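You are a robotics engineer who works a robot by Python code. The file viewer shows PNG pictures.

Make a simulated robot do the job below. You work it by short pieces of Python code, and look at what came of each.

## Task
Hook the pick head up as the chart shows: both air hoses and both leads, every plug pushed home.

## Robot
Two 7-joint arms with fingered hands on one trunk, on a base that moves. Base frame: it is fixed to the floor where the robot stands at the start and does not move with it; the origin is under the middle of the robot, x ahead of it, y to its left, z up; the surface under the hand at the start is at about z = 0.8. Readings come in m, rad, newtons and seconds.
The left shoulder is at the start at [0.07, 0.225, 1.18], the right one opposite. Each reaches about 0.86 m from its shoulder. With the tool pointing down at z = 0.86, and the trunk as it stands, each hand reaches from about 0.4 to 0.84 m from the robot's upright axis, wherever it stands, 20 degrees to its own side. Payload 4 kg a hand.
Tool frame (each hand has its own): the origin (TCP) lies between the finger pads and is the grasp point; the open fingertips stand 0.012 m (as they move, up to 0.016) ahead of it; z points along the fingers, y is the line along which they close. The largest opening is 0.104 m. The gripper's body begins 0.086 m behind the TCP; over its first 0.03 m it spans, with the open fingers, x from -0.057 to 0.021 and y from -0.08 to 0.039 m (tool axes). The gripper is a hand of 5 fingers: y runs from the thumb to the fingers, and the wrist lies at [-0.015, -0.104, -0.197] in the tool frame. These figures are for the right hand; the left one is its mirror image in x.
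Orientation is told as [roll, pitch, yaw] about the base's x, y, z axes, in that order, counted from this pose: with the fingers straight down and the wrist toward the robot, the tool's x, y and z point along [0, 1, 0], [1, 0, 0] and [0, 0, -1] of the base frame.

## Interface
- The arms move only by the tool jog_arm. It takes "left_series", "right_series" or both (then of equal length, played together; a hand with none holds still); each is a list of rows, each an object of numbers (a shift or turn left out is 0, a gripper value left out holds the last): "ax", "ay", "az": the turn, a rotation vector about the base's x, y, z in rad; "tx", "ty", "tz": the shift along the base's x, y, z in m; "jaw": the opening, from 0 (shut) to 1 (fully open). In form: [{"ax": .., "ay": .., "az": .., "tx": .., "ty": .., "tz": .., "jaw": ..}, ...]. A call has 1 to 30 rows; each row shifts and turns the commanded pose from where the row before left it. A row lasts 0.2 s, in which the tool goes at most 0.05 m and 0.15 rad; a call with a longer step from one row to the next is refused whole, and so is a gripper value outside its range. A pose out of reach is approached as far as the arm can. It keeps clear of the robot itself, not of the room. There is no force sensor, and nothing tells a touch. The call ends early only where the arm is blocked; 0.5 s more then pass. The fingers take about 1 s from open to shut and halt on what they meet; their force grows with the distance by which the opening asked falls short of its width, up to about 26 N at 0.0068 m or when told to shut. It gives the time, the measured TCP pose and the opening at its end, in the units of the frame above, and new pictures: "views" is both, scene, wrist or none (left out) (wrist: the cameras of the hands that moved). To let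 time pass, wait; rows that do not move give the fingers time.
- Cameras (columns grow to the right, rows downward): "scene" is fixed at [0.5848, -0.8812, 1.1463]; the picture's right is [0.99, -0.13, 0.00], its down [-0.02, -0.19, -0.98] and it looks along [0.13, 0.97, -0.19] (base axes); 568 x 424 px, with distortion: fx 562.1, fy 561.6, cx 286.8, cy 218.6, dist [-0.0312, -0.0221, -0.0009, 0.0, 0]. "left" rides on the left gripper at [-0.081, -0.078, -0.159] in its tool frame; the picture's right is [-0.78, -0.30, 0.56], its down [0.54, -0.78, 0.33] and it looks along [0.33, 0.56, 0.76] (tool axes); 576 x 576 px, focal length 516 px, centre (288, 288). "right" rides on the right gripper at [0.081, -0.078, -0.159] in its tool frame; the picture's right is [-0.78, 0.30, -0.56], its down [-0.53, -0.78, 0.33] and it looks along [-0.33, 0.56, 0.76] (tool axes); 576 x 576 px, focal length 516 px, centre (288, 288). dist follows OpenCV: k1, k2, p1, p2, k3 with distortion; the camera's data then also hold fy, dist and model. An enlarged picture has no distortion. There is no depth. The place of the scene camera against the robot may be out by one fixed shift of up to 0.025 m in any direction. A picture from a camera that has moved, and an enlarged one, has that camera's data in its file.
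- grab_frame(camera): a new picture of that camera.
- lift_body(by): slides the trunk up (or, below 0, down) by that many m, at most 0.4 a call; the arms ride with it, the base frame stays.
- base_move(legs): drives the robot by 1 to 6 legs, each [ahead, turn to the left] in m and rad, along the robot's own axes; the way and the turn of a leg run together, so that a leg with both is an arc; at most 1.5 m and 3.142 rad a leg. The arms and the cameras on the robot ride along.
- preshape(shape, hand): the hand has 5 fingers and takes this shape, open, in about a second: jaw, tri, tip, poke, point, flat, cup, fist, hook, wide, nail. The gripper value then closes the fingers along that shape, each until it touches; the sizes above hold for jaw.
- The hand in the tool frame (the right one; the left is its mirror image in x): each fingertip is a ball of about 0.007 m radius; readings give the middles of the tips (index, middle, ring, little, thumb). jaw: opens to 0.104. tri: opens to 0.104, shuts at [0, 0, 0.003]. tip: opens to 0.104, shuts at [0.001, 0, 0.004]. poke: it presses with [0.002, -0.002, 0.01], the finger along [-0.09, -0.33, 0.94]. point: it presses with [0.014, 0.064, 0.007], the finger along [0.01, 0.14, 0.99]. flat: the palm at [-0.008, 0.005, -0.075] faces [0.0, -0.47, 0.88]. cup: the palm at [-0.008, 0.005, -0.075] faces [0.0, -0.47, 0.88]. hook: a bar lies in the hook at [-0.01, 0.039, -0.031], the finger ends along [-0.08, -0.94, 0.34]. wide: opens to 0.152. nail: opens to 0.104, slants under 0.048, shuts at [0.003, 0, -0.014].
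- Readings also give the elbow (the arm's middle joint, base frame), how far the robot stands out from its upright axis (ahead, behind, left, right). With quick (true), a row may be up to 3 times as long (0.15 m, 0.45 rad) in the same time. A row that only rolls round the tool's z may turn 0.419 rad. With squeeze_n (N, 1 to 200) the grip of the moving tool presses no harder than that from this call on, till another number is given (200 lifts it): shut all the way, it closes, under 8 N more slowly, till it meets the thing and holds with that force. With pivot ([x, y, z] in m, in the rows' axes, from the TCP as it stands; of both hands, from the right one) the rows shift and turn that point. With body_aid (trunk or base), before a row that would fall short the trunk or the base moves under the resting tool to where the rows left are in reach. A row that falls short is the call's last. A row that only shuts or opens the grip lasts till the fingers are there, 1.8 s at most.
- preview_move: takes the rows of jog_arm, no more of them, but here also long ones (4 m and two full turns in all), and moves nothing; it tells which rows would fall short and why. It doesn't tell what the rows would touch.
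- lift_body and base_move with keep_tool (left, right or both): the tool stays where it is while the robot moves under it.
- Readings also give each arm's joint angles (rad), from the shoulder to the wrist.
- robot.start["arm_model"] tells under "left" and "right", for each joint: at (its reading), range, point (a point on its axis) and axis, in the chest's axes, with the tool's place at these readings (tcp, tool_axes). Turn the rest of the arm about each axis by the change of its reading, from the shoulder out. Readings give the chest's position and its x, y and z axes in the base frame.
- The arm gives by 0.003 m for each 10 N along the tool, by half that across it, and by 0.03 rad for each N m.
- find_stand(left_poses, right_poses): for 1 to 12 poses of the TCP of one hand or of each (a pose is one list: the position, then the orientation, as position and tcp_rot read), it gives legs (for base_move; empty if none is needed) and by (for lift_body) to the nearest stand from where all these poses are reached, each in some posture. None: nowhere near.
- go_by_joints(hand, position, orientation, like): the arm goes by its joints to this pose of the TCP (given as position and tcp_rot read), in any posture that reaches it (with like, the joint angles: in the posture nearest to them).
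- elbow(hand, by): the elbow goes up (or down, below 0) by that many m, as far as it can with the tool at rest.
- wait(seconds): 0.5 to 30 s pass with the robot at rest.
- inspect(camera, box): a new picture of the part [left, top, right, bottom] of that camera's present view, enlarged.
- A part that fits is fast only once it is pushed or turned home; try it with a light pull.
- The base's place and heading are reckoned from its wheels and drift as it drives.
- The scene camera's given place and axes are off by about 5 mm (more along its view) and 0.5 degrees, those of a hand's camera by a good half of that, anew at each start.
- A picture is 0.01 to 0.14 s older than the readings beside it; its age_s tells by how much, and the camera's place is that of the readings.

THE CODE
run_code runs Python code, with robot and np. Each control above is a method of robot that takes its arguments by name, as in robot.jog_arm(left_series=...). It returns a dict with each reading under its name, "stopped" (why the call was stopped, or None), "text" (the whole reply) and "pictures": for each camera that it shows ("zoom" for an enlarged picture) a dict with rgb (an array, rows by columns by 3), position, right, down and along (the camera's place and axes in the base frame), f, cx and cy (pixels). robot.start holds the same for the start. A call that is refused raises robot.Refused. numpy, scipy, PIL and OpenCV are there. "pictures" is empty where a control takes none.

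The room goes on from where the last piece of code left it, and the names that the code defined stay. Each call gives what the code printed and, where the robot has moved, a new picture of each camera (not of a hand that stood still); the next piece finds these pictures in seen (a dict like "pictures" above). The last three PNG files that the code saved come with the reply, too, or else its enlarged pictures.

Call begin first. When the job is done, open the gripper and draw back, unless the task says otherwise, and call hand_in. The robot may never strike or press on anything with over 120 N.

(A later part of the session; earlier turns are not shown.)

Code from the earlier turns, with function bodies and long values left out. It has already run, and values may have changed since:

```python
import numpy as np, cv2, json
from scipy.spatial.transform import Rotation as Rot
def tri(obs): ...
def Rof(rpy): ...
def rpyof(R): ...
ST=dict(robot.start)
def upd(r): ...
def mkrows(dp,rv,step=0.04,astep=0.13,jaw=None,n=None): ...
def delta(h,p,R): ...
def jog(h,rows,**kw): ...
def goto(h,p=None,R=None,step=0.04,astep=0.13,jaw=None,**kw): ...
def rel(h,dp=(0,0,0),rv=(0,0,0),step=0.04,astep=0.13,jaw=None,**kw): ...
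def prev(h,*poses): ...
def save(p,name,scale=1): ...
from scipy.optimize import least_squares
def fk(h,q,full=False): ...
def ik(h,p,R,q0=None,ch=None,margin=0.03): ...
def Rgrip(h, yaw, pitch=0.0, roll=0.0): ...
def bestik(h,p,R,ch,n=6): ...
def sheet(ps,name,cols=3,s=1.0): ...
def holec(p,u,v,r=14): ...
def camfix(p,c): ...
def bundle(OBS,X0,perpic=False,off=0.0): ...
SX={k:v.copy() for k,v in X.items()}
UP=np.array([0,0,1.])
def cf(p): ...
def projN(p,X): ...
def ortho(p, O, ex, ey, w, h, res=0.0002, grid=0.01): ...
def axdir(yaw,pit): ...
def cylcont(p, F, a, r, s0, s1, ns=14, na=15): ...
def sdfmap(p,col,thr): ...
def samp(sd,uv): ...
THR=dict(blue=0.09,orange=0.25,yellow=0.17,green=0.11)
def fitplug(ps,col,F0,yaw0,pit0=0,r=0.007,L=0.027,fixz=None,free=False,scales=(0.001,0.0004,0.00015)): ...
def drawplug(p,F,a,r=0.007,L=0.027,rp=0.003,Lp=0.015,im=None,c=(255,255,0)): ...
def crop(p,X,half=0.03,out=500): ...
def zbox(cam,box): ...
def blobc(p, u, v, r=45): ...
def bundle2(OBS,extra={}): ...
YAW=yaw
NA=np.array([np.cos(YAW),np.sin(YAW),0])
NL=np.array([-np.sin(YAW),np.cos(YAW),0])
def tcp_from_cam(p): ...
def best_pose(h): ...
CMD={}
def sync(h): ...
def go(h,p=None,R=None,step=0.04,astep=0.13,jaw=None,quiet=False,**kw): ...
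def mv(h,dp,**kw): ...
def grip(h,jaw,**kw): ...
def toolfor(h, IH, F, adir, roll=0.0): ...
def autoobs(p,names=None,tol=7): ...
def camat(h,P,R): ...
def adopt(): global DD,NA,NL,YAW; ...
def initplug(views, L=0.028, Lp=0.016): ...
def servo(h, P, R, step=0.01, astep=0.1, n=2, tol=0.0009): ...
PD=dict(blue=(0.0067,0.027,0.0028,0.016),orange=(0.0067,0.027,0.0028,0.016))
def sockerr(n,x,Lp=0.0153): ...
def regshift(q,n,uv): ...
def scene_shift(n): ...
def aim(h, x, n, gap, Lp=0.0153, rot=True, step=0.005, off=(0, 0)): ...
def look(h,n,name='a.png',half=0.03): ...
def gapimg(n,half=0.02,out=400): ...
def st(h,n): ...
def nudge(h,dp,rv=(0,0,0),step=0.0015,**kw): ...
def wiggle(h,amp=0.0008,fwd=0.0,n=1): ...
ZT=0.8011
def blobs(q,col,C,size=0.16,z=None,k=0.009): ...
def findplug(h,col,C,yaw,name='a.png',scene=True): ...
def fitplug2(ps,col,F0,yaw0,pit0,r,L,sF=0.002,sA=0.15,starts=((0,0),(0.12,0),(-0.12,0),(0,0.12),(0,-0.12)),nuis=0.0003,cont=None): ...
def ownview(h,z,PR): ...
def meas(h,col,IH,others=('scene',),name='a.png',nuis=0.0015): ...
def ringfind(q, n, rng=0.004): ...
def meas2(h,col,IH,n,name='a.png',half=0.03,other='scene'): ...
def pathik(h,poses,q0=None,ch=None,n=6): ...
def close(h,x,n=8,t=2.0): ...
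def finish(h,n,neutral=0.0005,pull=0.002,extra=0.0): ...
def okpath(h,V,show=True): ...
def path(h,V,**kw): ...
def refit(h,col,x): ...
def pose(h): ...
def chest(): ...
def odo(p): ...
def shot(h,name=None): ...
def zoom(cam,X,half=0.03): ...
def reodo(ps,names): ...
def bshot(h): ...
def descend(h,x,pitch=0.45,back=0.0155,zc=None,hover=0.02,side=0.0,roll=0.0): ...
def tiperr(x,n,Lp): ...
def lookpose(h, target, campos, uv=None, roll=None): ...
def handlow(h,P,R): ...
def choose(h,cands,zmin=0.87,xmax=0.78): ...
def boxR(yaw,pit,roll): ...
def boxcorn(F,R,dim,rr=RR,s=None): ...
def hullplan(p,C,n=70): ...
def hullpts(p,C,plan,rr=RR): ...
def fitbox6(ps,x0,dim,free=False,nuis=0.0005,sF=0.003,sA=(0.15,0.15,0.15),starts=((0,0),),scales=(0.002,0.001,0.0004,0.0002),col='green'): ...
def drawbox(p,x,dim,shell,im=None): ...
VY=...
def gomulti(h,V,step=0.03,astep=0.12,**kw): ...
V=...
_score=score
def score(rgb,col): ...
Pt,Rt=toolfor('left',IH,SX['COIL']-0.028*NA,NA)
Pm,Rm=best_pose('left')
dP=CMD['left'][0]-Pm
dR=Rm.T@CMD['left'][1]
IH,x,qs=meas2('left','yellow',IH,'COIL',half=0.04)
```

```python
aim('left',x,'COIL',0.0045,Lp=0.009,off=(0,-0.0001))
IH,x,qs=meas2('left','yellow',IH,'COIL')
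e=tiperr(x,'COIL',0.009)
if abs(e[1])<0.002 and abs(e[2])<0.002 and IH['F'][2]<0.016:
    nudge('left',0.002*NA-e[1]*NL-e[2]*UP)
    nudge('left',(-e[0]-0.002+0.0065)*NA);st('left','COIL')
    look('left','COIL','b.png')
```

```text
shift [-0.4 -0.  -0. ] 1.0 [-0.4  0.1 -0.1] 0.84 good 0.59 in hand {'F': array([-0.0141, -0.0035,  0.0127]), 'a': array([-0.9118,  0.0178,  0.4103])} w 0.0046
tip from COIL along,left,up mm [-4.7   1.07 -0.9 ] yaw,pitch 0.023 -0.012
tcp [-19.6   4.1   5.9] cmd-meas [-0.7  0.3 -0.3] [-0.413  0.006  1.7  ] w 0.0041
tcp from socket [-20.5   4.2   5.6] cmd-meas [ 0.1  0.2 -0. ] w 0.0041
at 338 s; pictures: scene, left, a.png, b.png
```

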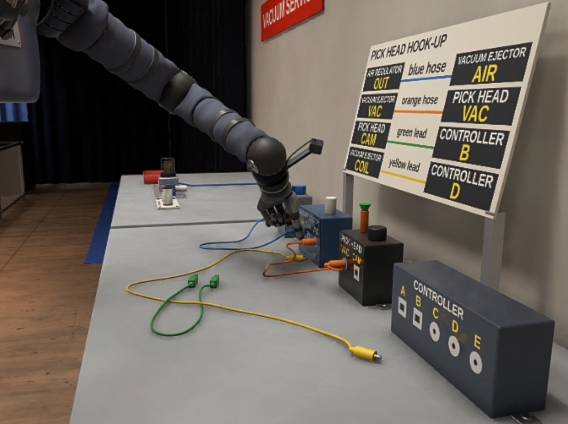

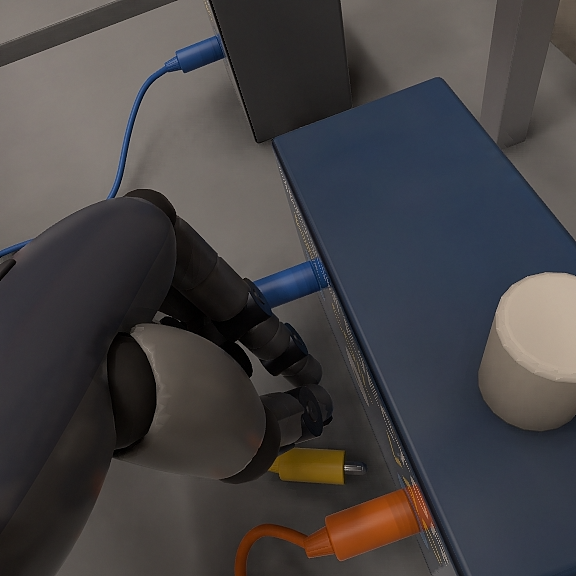

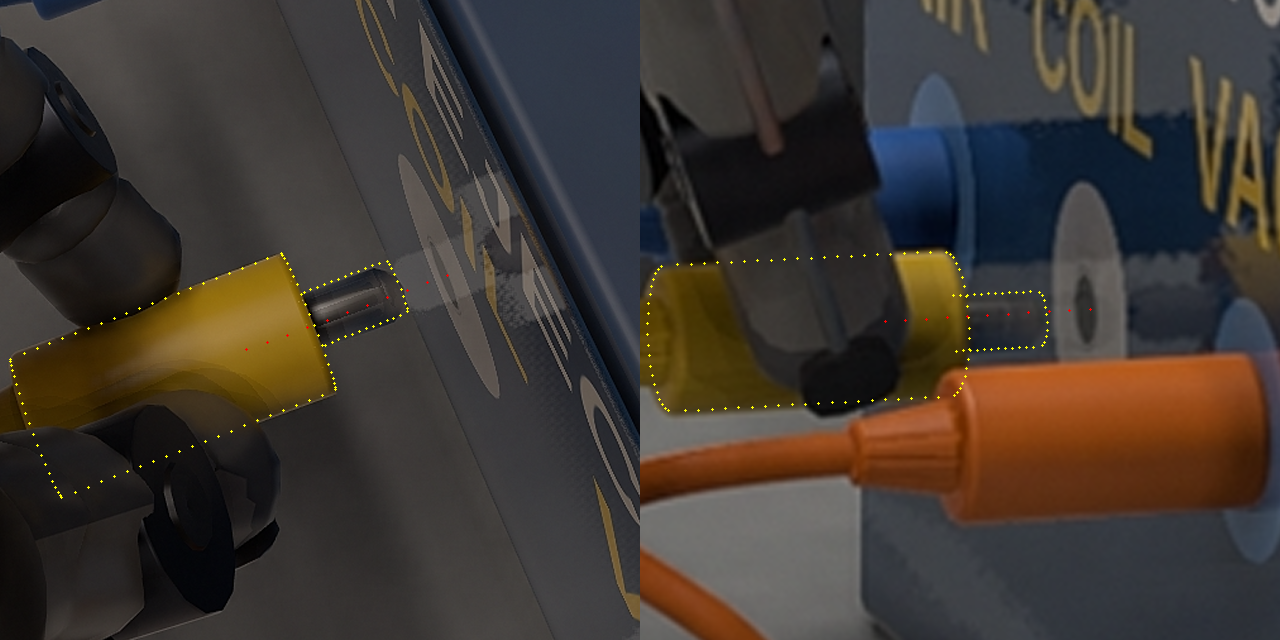

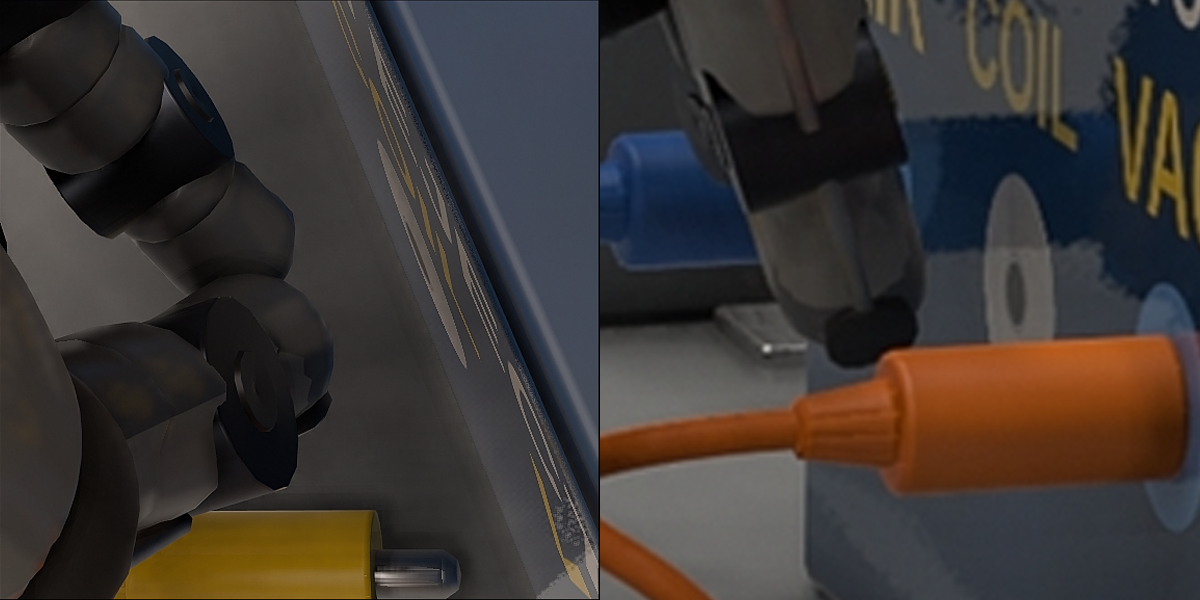

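```python
grip('left',0.2,squeeze_n=200)
gomulti('left',[(CMD['left'][0]-0.01*NA+0.03*UP,CMD['left'][1]),([0.72,0.35,0.92],Rgrip('left',-0.7,0.45))],step=0.02)
p=shot('left');q=cf(ownview('left',p,best_pose('left')));b=blobs(q,'yellow',[0.77,0.26]);print(b)
save(ortho(q,[0.73,0.26,0.808],-NL,NA,0.2,0.2,0.00028),'a.png')
z=zoom('scene',[0.73,0.26,0.82],0.06);save(z,'b.png',1.5)
```

```text
width 0.0171 [[-0.0003, 0.0168, 0.0041], [0.0088, -0.0024, -0.0471], [-0.0004, -0.0183, 0.0031]]
[(array([0.7714, 0.2704]), np.float64(2.866733245852684), 455.84)]
at 341 s; pictures: scene, left, a.png, b.png
```

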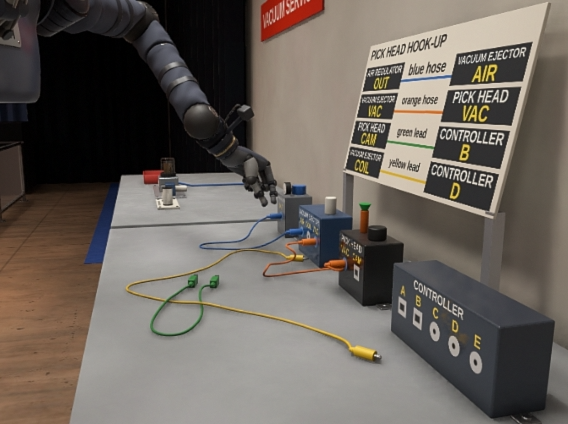

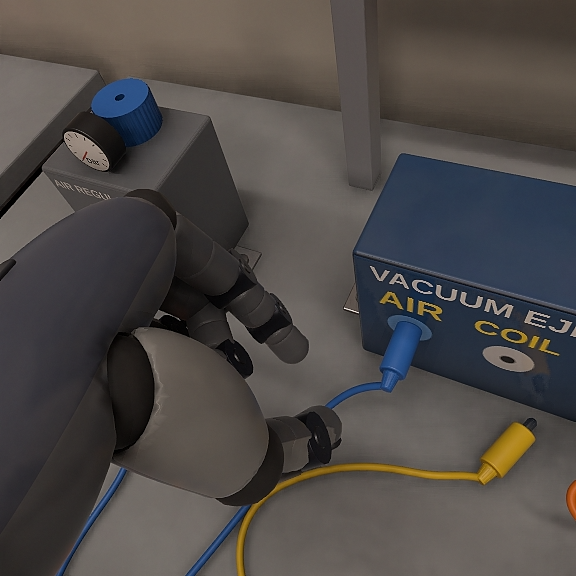

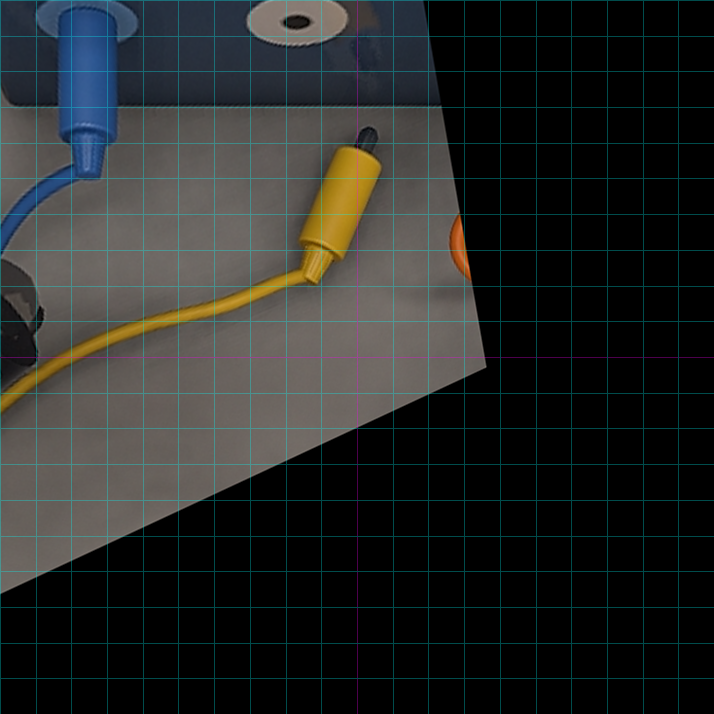

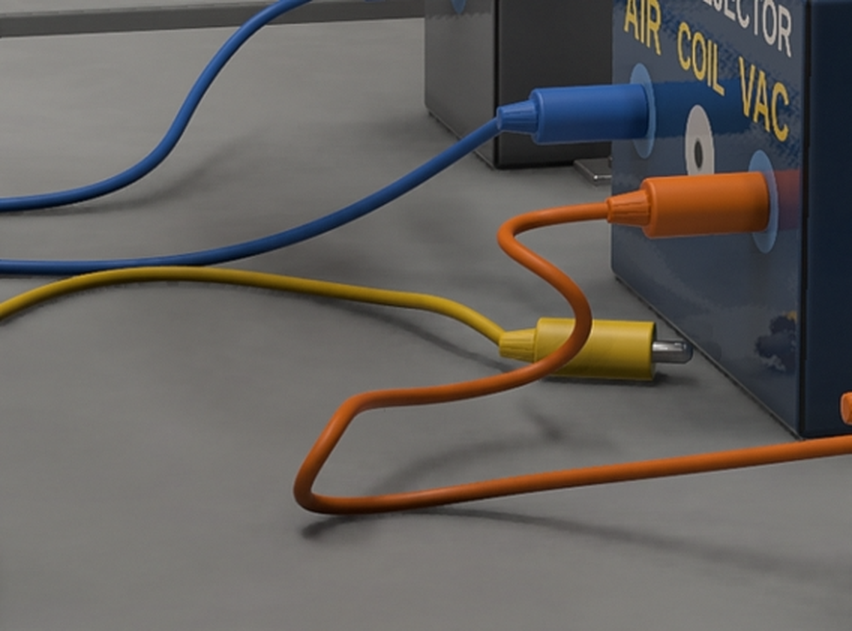

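```python
x=np.r_[np.array([0.7714,0.2704])+0.0145*axdir(-0.275,0)[:2],0.8079,-0.275,0,0.0068,0.0273]
qo=cf(ownview('left',zoom('left',[0.7714,0.2704,0.808],0.035),best_pose('left')))
x,g=fitplug([qo],'yellow',x[:3],x[3],r=0.0068,L=0.0273,fixz=0.8079);print(x,g)
Cn=x[:3]-0.0155*axdir(x[3],0);Rg=Rgrip('left',x[3],0.45,0.0)
assert path('left',[(Cn+[-0.01,0.012,0.085],Rg)],jaw=0.21)
go('left',Cn+[-0.002,0.003,0.035],Rg,step=0.012)
x,g,im=refit('left','yellow',x)
sheet([im,zoom('scene',Cn+[0,0,0.03],0.05)],'a.png',cols=2)
```

```text
[ 0.785   0.2662  0.8079 -0.278  -0.0003  0.0068  0.0273] 0.9433962264150944
left cmd-read mm [-2.1  2.3 -2.7] [ 0.001 -0.002 -0.   ]
left cmd-read mm [ 0.1  3.7 -2.4] [ 0.001 -0.002 -0.   ]
flat [ 0.7855  0.265   0.8079 -0.2777 -0.0001] 0.7169811320754716
at 345 s; pictures: scene, left, a.png
```

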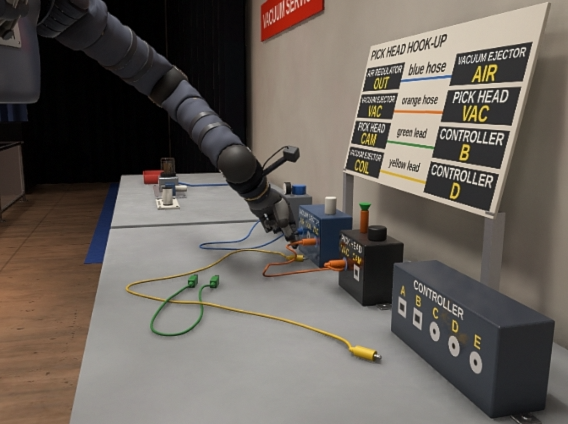

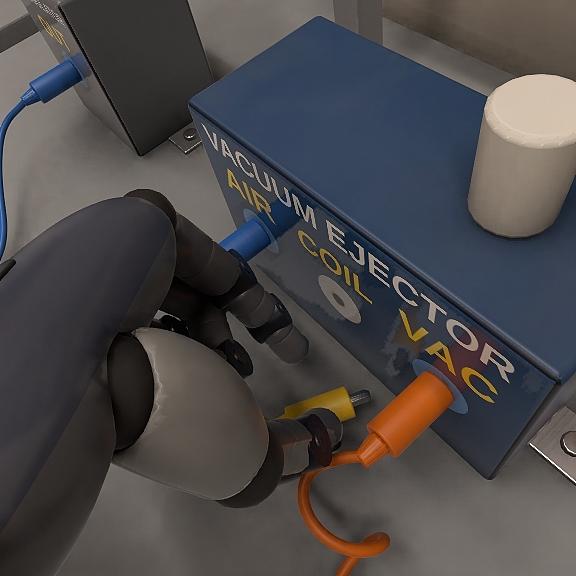

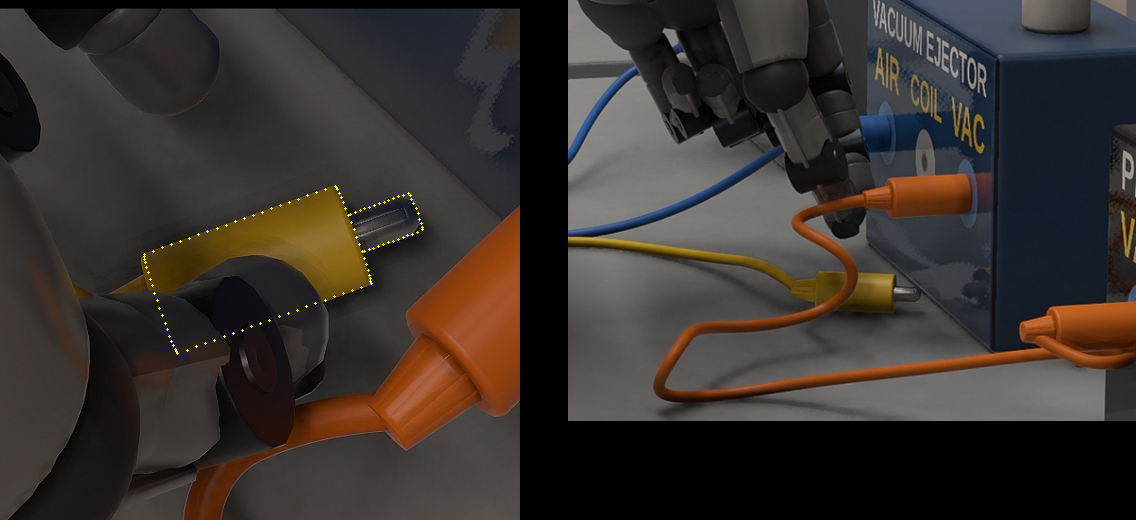

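```python
Cn,Pg,Rg=descend('left',x,zc=ZT+0.0062,roll=-0.01,back=0.0155,hover=0.018)
zo=zoom('left',Cn,0.04);z1=zoom('scene',Cn+[0,0,0.03],0.05)
IH=close('left',x,n=6);print(IH)
mv('left',[0,0,0.012],step=0.006,quiet=True)
Pt,Rt=toolfor('left',IH,SX['COIL']-0.03*NA,NA)
Pm,Rm=best_pose('left');dP=CMD['left'][0]-Pm;dR=Rm.T@CMD['left'][1]
gomulti('left',[(Pt+dP,Rt@dR)],step=0.012,astep=0.1)
sheet([zo,z1],'b.png',cols=2)
IH,x,qs=meas2('left','yellow',IH,'COIL',half=0.04)
def offs(h,IH):
    ft=np.array(ST[h+'_fingertips'])[[0,4]].mean(0);ft=np.array([-0.001 if h=='left' else 0.001,ft[1],0.0037]);d=ft-IH['F'];s=d@IH['a'];o=IH['F']+s*IH['a']-ft
    print('pinch %.1f mm behind the front, plug axis %.1f mm below the fingertips'%(-s*1000,np.sign(o[2])*np.hypot(o[0],o[2])*1000))
offs('left',IH)
```

```text
left at [0.7687 0.2709 0.8297] err mm [ 0.4 -1.1 -1.2] [ 0.002 -0.001 -0.001]
down err [-0.4 -0.2 -2.2]
width 0.0028 [[-0.0009, 0.0105, 0.005], [0.0088, -0.0024, -0.0471], [-0.001, -0.0154, 0.004]]
w 0.0031 [[-0.0008, 0.0086, 0.0049], [-0.0013, -0.0138, 0.0046]]
{'F': array([-0.0134,  0.0016,  0.0117]), 'a': array([-0.8986, -0.0003,  0.4388])}
shift [-0.7 -0.  -0.1] 1.0 [-0.5  0.1 -0.1] 0.83 good 0.52 in hand {'F': array([-0.0121, -0.0038,  0.0125]), 'a': array([-0.8808, -0.0896,  0.4649])} w 0.0018
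tip from COIL along,left,up mm [-22.27  -6.88  -1.17] yaw,pitch -0.09 -0.028
pinch 14.1 mm behind the front, plug axis 2.6 mm below the fingertips
at 352 s; pictures: scene, left, b.png, a.png
```

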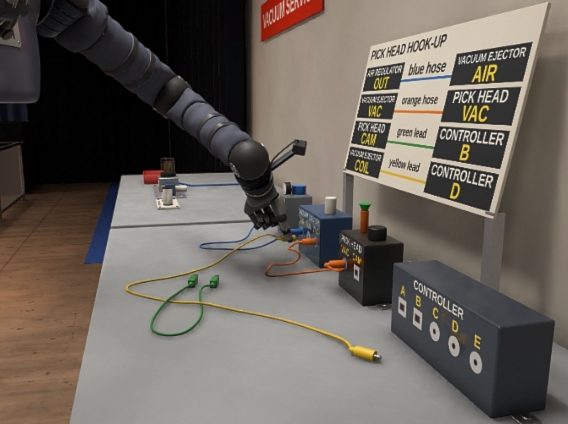

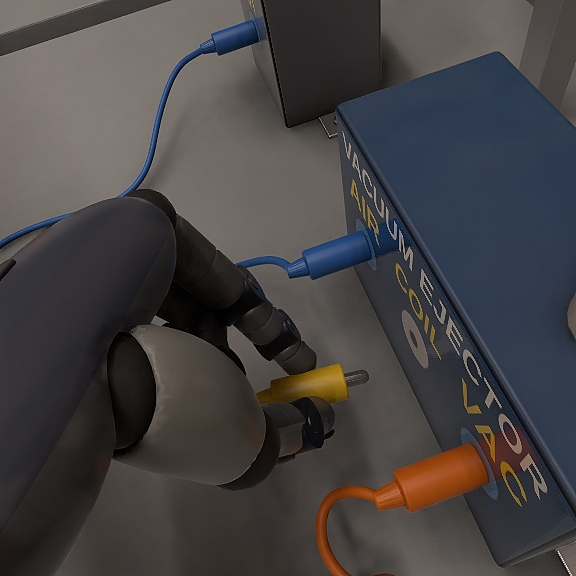

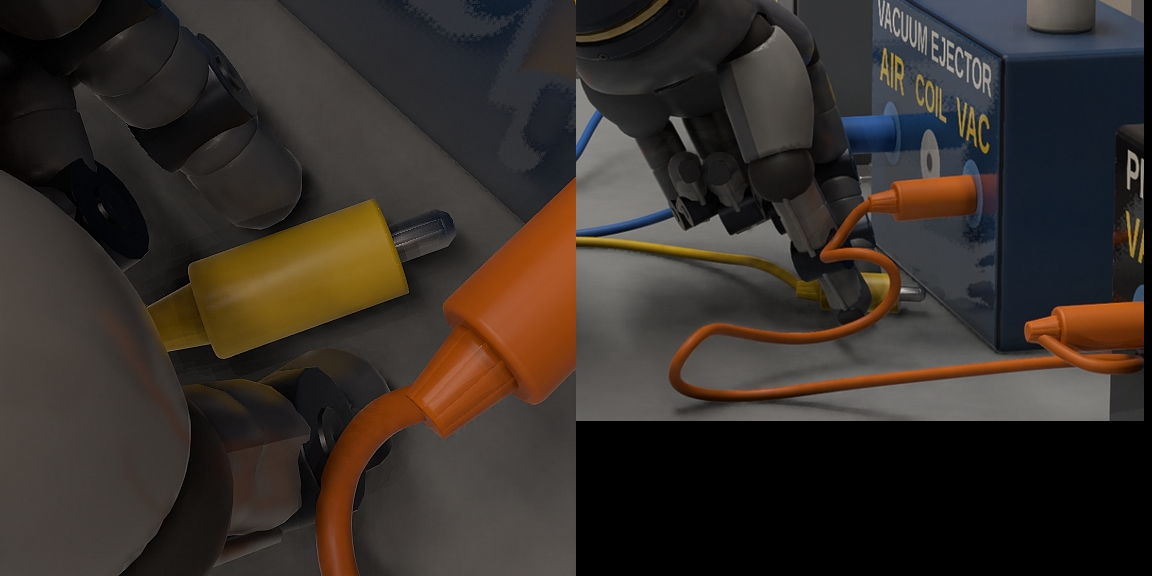

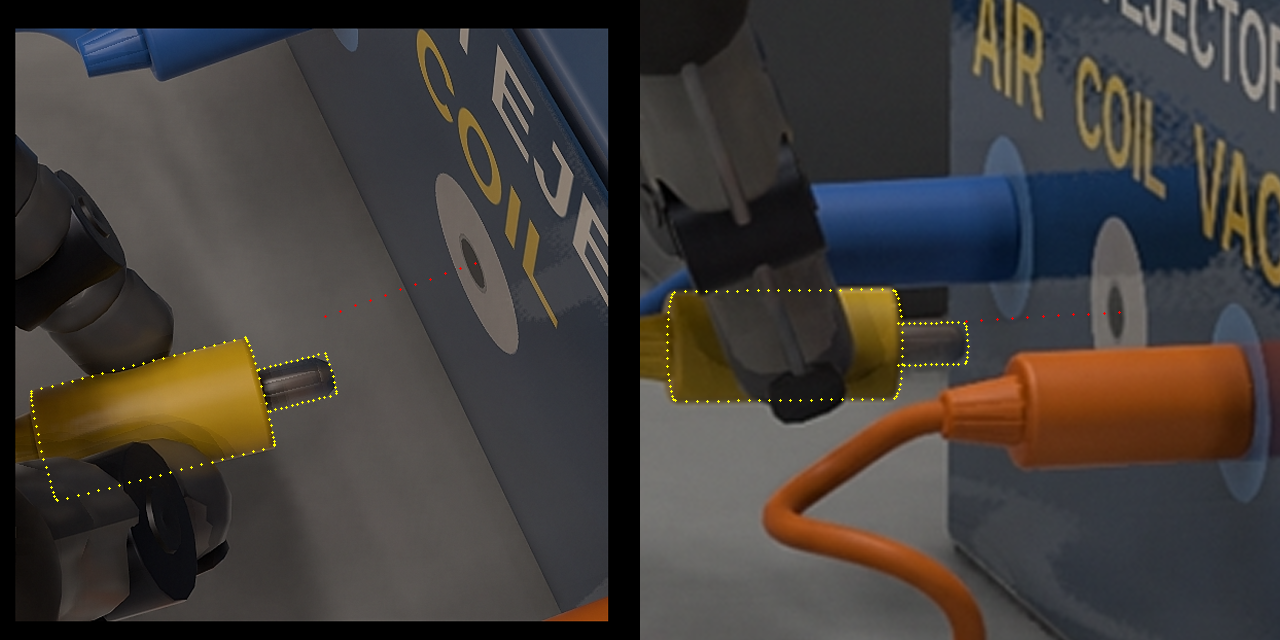

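```python
def place(h,x,F,adir,vias=(),step=0.012):
    # move the held plug (now at x) so its front is at F along adir; vias are offsets from F
    a=axdir(*x[3:5]);Pm,Rm=best_pose(h);dR=Rot.from_rotvec(np.cross(a,adir)).as_matrix();dP=CMD[h][0]-Pm
    Pn=np.array(F)+dR@(Pm-x[:3])+dP
    return gomulti(h,[(Pn+np.array(v),dR@CMD[h][1]) for v in list(vias)+[np.zeros(3)]],step=step,astep=0.08)
Fr=SX['VAC']-0.0128*NA+0.016*UP
place('left',x,Fr,NA,vias=[0.05*NL-0.01*NA+0.01*UP,0.012*UP-0.002*NA])
def meas3(h,col,IH,n,name='a.png'):
    # plug near socket n, whose ring is hidden: scene camera registered from the survey
    r,L,rp,Lp=PD[col];P,R=best_pose(h);F=P+R@IH['F'];a=R@IH['a']
    qo=cf(ownview(h,zoom(h,F-0.008*a,0.034),(P,R)));qs=cf(zoom('scene',F-0.008*a,0.03));qs['position']=qs['position']+scene_shift(n)
    x,g=fitplug2([qo,qs],col,F,np.arctan2(a[1],a[0]),np.arcsin(a[2]),r,L,nuis=0.0003)
    a=axdir(*x[3:5]);I=dict(F=R.T@(x[:3]-P),a=R.T@a);print('good',round(g,2),I);sockerr(n,x,0);offs(h,I)
    sheet([drawplug(crop(q,F-0.008*a,0.03,520),x[:3],a,r,L,rp,Lp) for q in (qo,qs)],name,cols=2)
    return I,x
IH,x=meas3('left','yellow',IH,'VAC')
```

```text
good 0.52 {'F': array([-0.0116, -0.0045,  0.0122]), 'a': array([-0.8805, -0.1345,  0.4545])}
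tip from VAC along,left,up mm [-11.6    0.81  15.57] yaw,pitch -0.043 0.008
pinch 13.5 mm behind the front, plug axis 2.7 mm below the fingertips
at 355 s; pictures: scene, left, a.png
```

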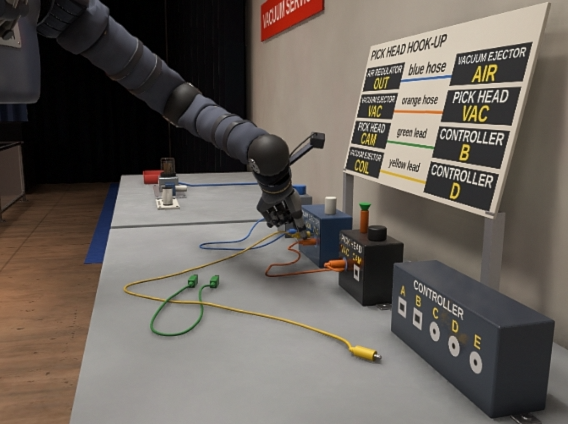

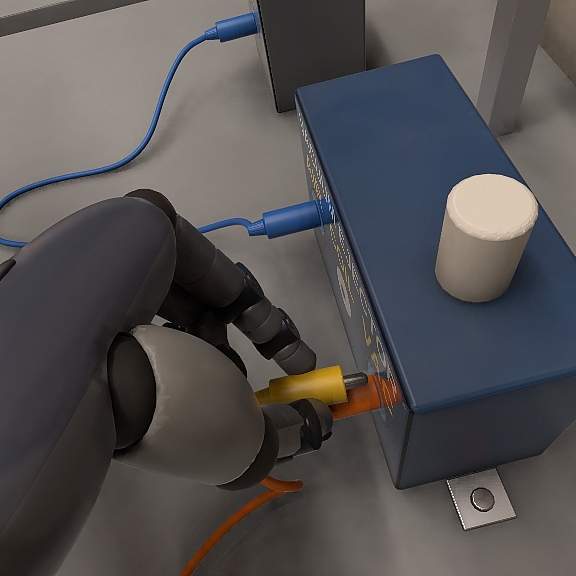

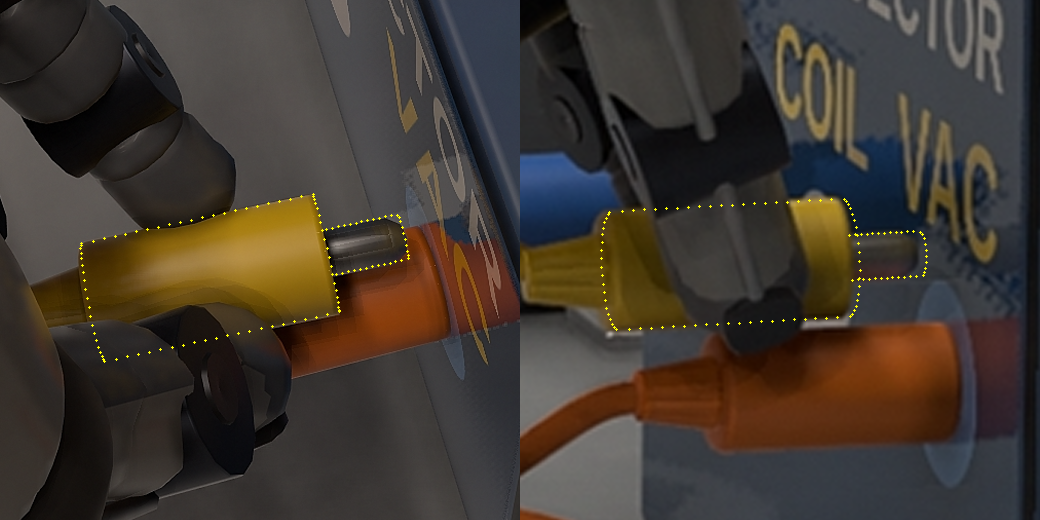

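```python
nudge('left',-0.0012*NL-0.002*UP,step=0.001)
jog('left',[{'jaw':0.0}],squeeze_n=3)
nudge('left',-0.0042*UP-0.001*NA,step=0.001);st('left','VAC')
IH['F']=IH['F']+np.array([-0.002,0,-0.002])
IH,x=meas3('left','yellow',IH,'VAC')
```

```text
tcp [-31.1   3.   17.5] cmd-meas [ 1.1  0.1 -3.3] [-0.484  0.001  1.787] w 0.0032
good 0.57 {'F': array([-0.0131, -0.0037,  0.0108]), 'a': array([-0.9221, -0.0883,  0.3767])}
tip from VAC along,left,up mm [-14.25   0.87  14.  ] yaw,pitch 0.004 0.096
pinch 14.0 mm behind the front, plug axis 2.0 mm below the fingertips
at 357 s; pictures: scene, left, a.png
```

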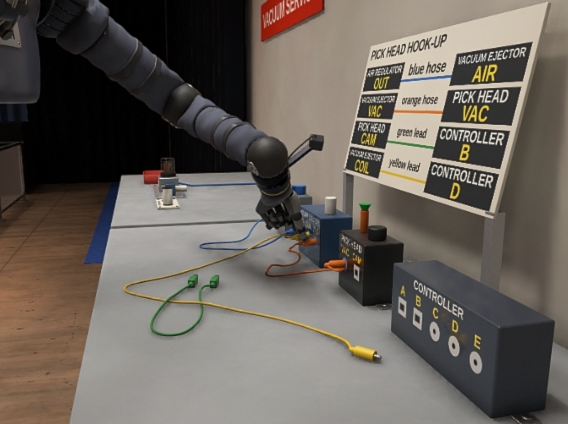

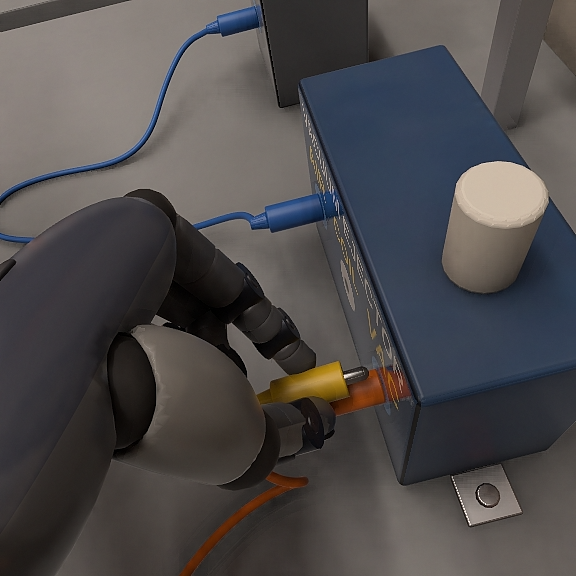

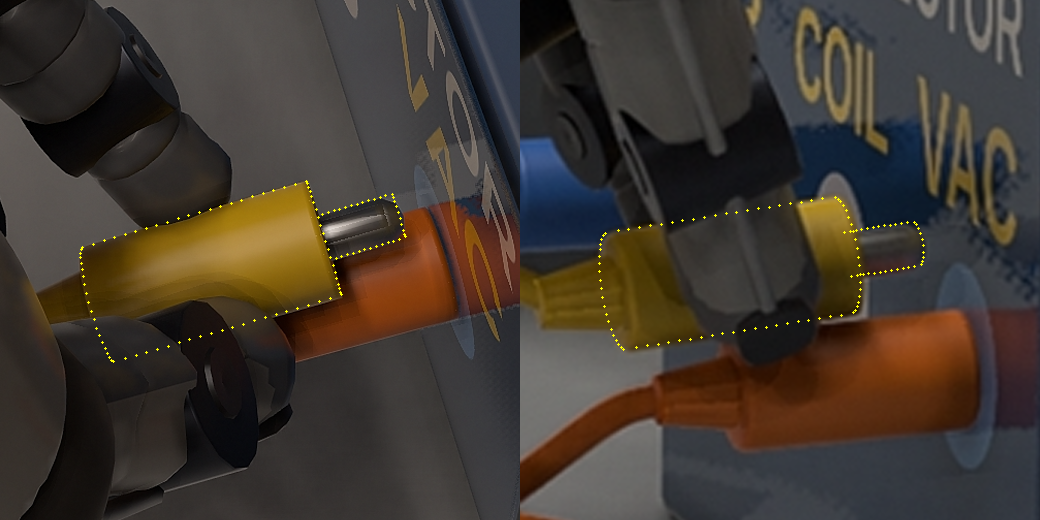

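```python
nudge('left',0.0045*UP,step=0.0015)
nudge('left',0.0032*NA-0.0005*NL+0.001*UP,rv=0.05*NL,step=0.002)
nudge('left',-0.0048*UP,step=0.0012);st('left','VAC')
jog('left',[{'jaw':0.095}],squeeze_n=200);print(ST['left_fingertips']);st('left','VAC')
IH,x=meas3('left','yellow',IH,'VAC')
```

```text
tcp [-26.2   1.6  18.2] cmd-meas [-0.7  0.9 -3.3] [-0.435  0.002  1.788] w 0.0032
[[0.0008, 0.0122, 0.0054], [0.0091, -0.003, -0.0524], [0.0245, -0.0059, -0.0611], [0.0355, -0.007, -0.0672], [0.0021, -0.017, 0.0046]]
tcp [-26.9   2.3  15.8] cmd-meas [ 0.   0.2 -0.9] [-0.433  0.001  1.786] w 0.0078
good 0.59 {'F': array([-0.0122, -0.0076,  0.0077]), 'a': array([-0.8587, -0.376 ,  0.3482])}
tip from VAC along,left,up mm [-11.93  -3.95  13.86] yaw,pitch -0.294 0.045
pinch 12.9 mm behind the front, plug axis -0.5 mm below the fingertips
at 361 s; pictures: scene, left, a.png
```

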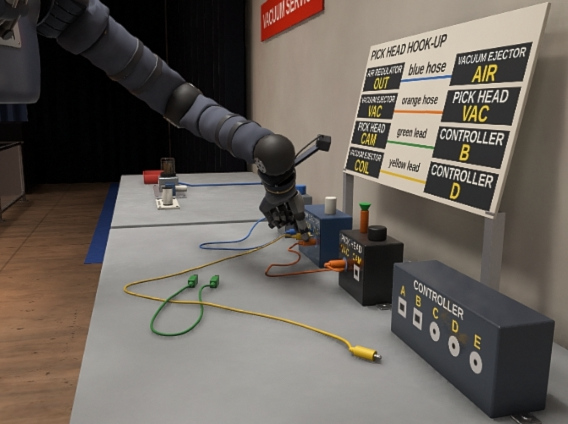

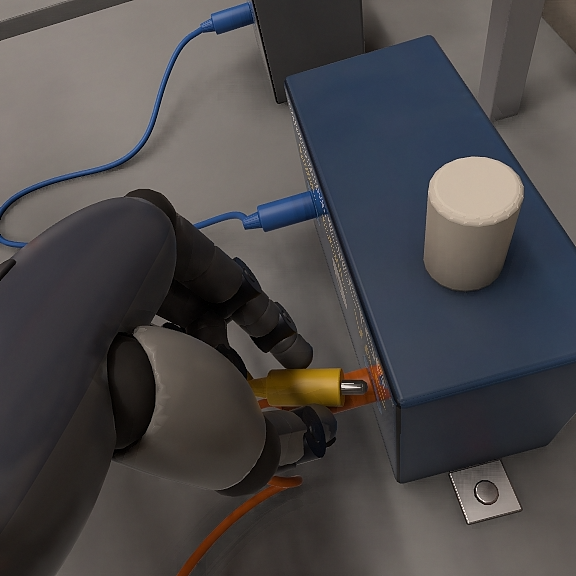

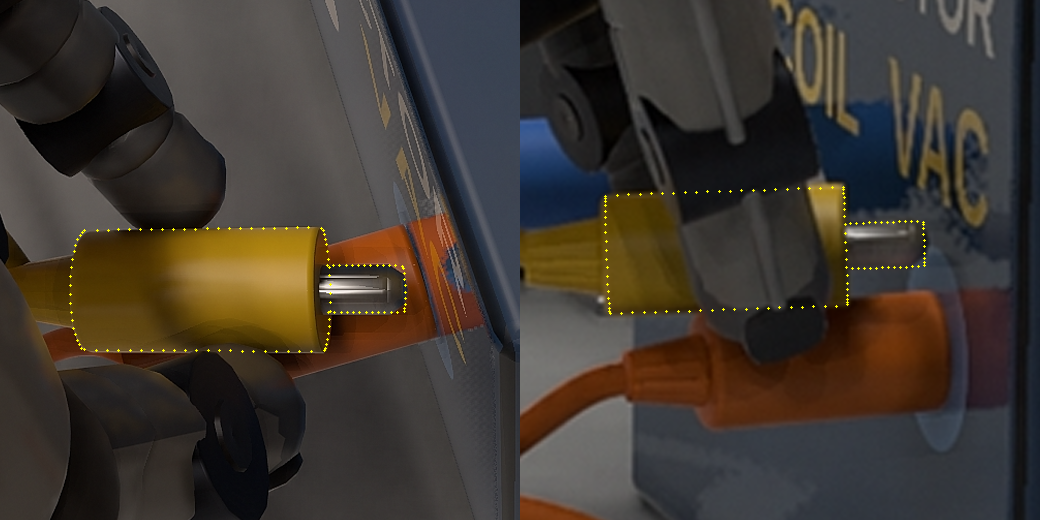

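```python
grip('left',0.0,squeeze_n=200)
nudge('left',0.006*UP-0.004*NA,step=0.003)
IH['a']=np.array([-0.91,-0.2,0.36]);IH['F']=np.array([-0.0125,-0.005,0.008])
IH,x=meas3('left','yellow',IH,'VAC')
```

```text
width 0.005 [[-0.0007, 0.0093, 0.0048], [0.0086, -0.0021, -0.0495], [-0.0005, -0.0129, 0.0042]]
good 0.52 {'F': array([-0.013 , -0.0052,  0.0071]), 'a': array([-0.8997, -0.2039,  0.3859])}
tip from VAC along,left,up mm [-14.43  -1.37  20.6 ] yaw,pitch -0.113 0.03
pinch 13.0 mm behind the front, plug axis -1.6 mm below the fingertips
at 363 s; pictures: scene, left, a.png
```

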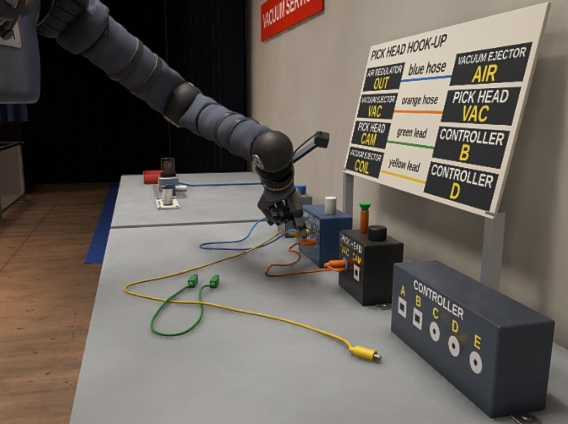

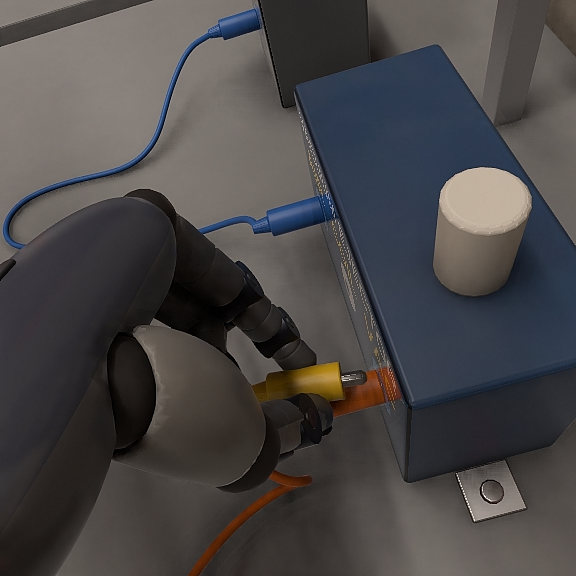

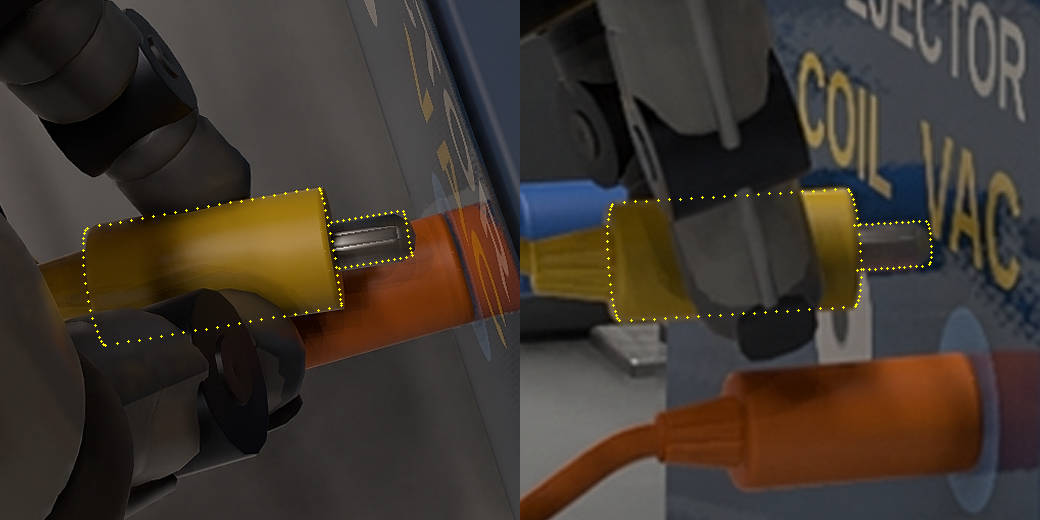

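```python
a0=axdir(YAW-0.05,0)
place('left',x,SX['COIL']-0.026*NA,a0,vias=[-0.05*NL+0.025*UP,0.022*UP])
IH,x,qs=meas2('left','yellow',IH,'COIL',half=0.04);offs('left',IH)
aim('left',x,'COIL',0.0045,Lp=0.009)
IH,x,qs=meas2('left','yellow',IH,'COIL',name='b.png');offs('left',IH)
```

```text
shift [-1.4  0.9  0.3] 1.0 [-0.5  0.1  0. ] 0.86 good 0.53 in hand {'F': array([-0.0128, -0.0051,  0.0075]), 'a': array([-0.898 , -0.208 ,  0.3877])} w 0.0036
tip from COIL along,left,up mm [-18.73  -0.44   0.23] yaw,pitch -0.058 -0.002
pinch 12.9 mm behind the front, plug axis -1.2 mm below the fingertips
no socket seen
shift [0. 0. 0.] None [-0.5  0.1  0. ] 0.94 good 0.43 in hand {'F': array([-0.0128, -0.0049,  0.0075]), 'a': array([-0.8999, -0.2001,  0.3876])} w 0.0036
tip from COIL along,left,up mm [-4.9   1.07 -0.44] yaw,pitch 0.008 -0.003
pinch 12.8 mm behind the front, plug axis -1.2 mm below the fingertips
at 366 s; pictures: scene, left, a.png, b.png
```

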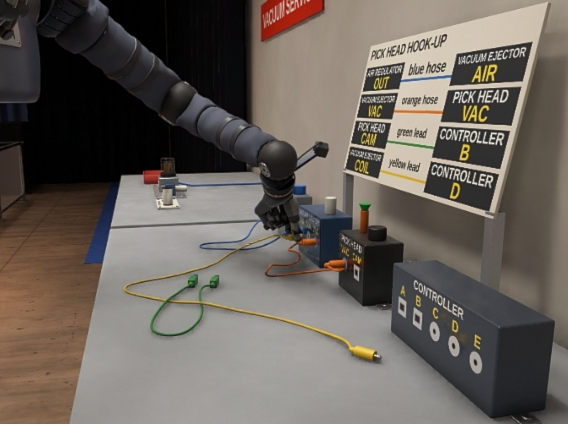

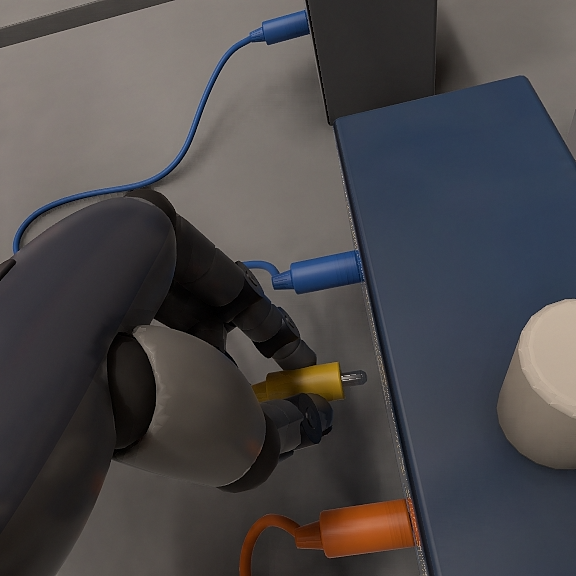

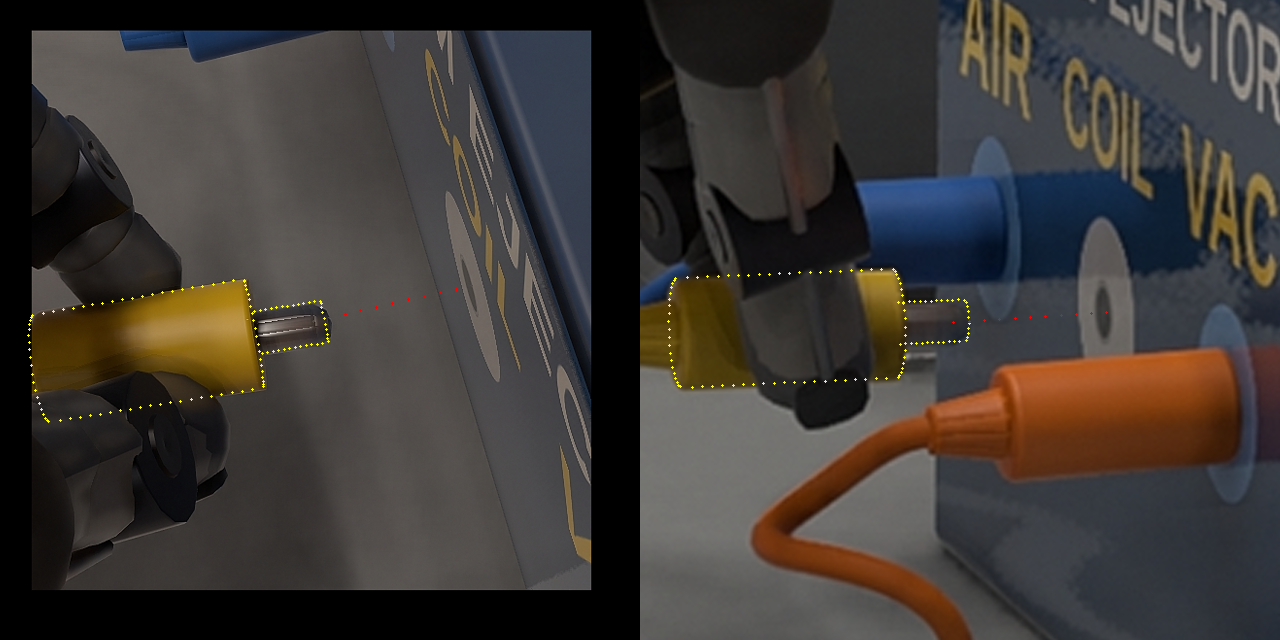

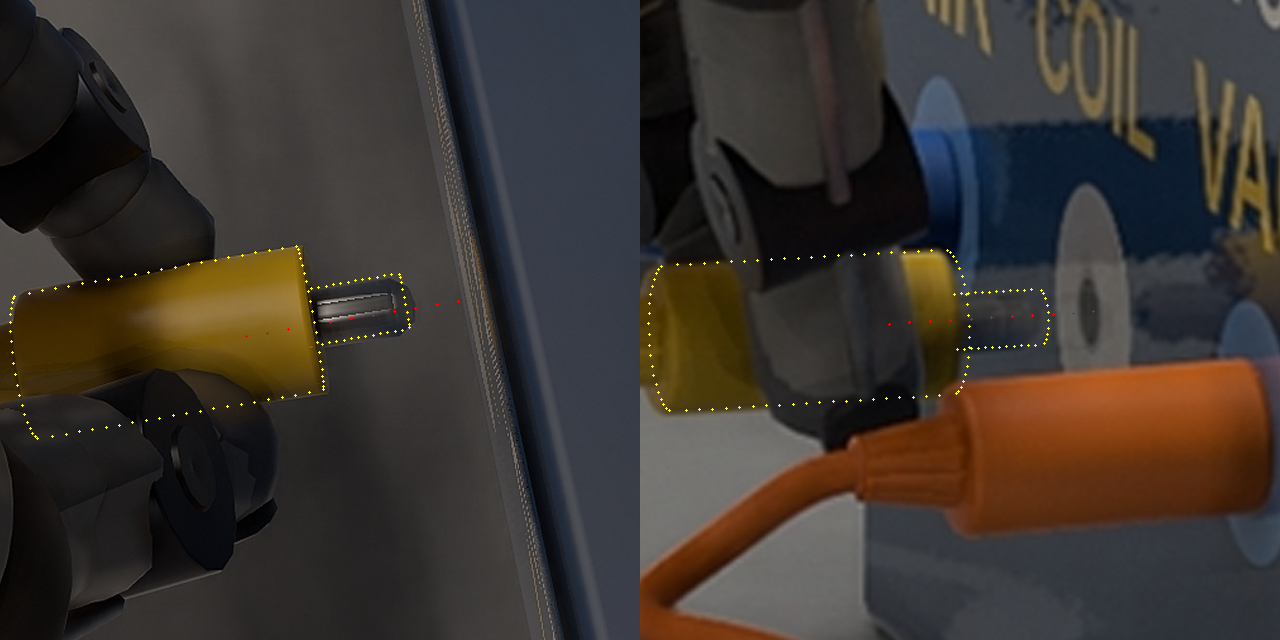

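```python
def regplugs(h,lst):
    PR=best_pose(h);out=[]
    for n,col in lst:
        r,L,rp,Lp=PD[col];q=cf(ownview(h,zoom(h,SX[n]-0.016*NA,0.028),PR));sd=sdfmap(q,col,THR[col])
        def f(v,sc):
            F=SX[n]+v[0]*NL;s,fa,ra=cylcont(q,F,NA,r+v[1],-0.025,-0.005)
            e=samp(sd,projN(q,s))*((F-q['position'])@q['along'])/q['f']/sc;return e/np.sqrt(1+e*e)
        v=np.zeros(2)
        for sc in (0.002,0.0005):
            s=least_squares(f,v,args=(sc,),x_scale=1e-3,jac=lambda v,sc:np.array([(f(v+d,sc)-f(v-d,sc))/4e-5 for d in np.eye(2)*2e-5]).T);v=s.x
        print(n,'seems left by mm',(v*1000).round(2),np.abs(s.fun).mean().round(2));out.append(v[0])
    return np.mean(out)
dl=regplugs('left',[('AIR','blue'),('VAC','orange')])
e=tiperr(x,'COIL',0.009);e[1]-=dl;print(e*1000)
```

```text
AIR seems left by mm [-0.34  0.13] 0.04
VAC seems left by mm [0.01 0.05] 0.14
[-4.8952  1.2399 -0.4436]
at 366 s; pictures: 988_zoom.png, 990_zoom.png
```

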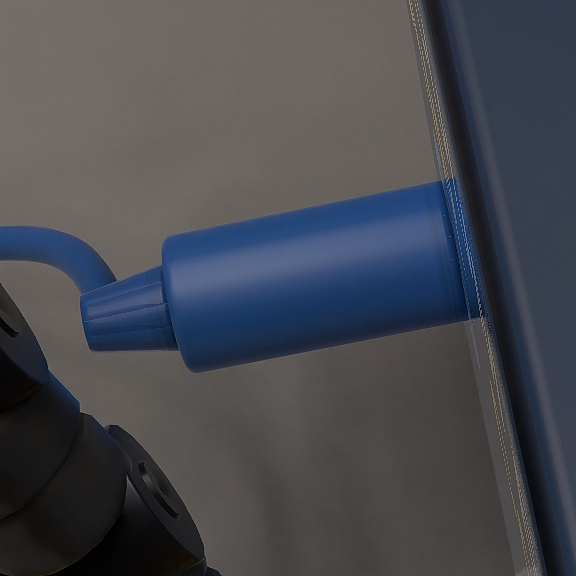

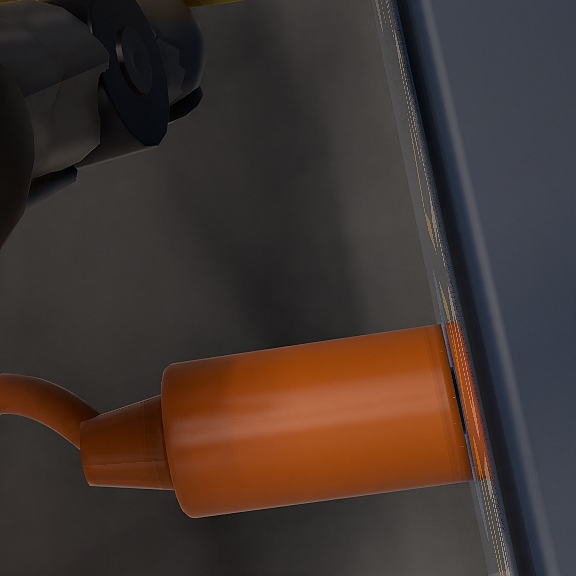

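```python
nudge('left',0.0025*NA-e[1]*NL-e[2]*UP)
IH,x,qs=meas2('left','yellow',IH,'COIL')
dl=regplugs('left',[('AIR','blue'),('VAC','orange')])
e=tiperr(x,'COIL',0.009);e[1]-=dl;print(e*1000)
if abs(e[1])<0.001 and abs(e[2])<0.001:
    st('left','COIL')
    nudge('left',0.001*NA-e[1]*NL-e[2]*UP)
    nudge('left',(-e[0]-0.001+0.0045)*NA,step=0.001);st('left','COIL')
    look('left','COIL','b.png')
```

```text
no socket seen
shift [0. 0. 0.] None [-0.5  0.1 -0.1] 0.84 good 0.41 in hand {'F': array([-0.0128, -0.0049,  0.0076]), 'a': array([-0.8957, -0.1937,  0.4001])} w 0.0036
tip from COIL along,left,up mm [-1.88 -1.21 -0.52] yaw,pitch 0.013 -0.015
AIR seems left by mm [-0.76  0.13] 0.03
VAC seems left by mm [-0.28  0.01] 0.15
[-1.8846 -0.6919 -0.5192]
tcp [-26.4   0.4   1.5] cmd-meas [ 0.5  0.4 -0.6] [-0.406 -0.009  1.902] w 0.0036
tcp [-21.6   1.7   2.9] cmd-meas [ 2.1 -0.1 -1.4] [-0.404 -0.012  1.903] w 0.004
tcp from socket [-21.6   1.7   2.9] cmd-meas [ 2.1 -0.1 -1.4] w 0.004
at 369 s; pictures: scene, left, a.png, b.png
```

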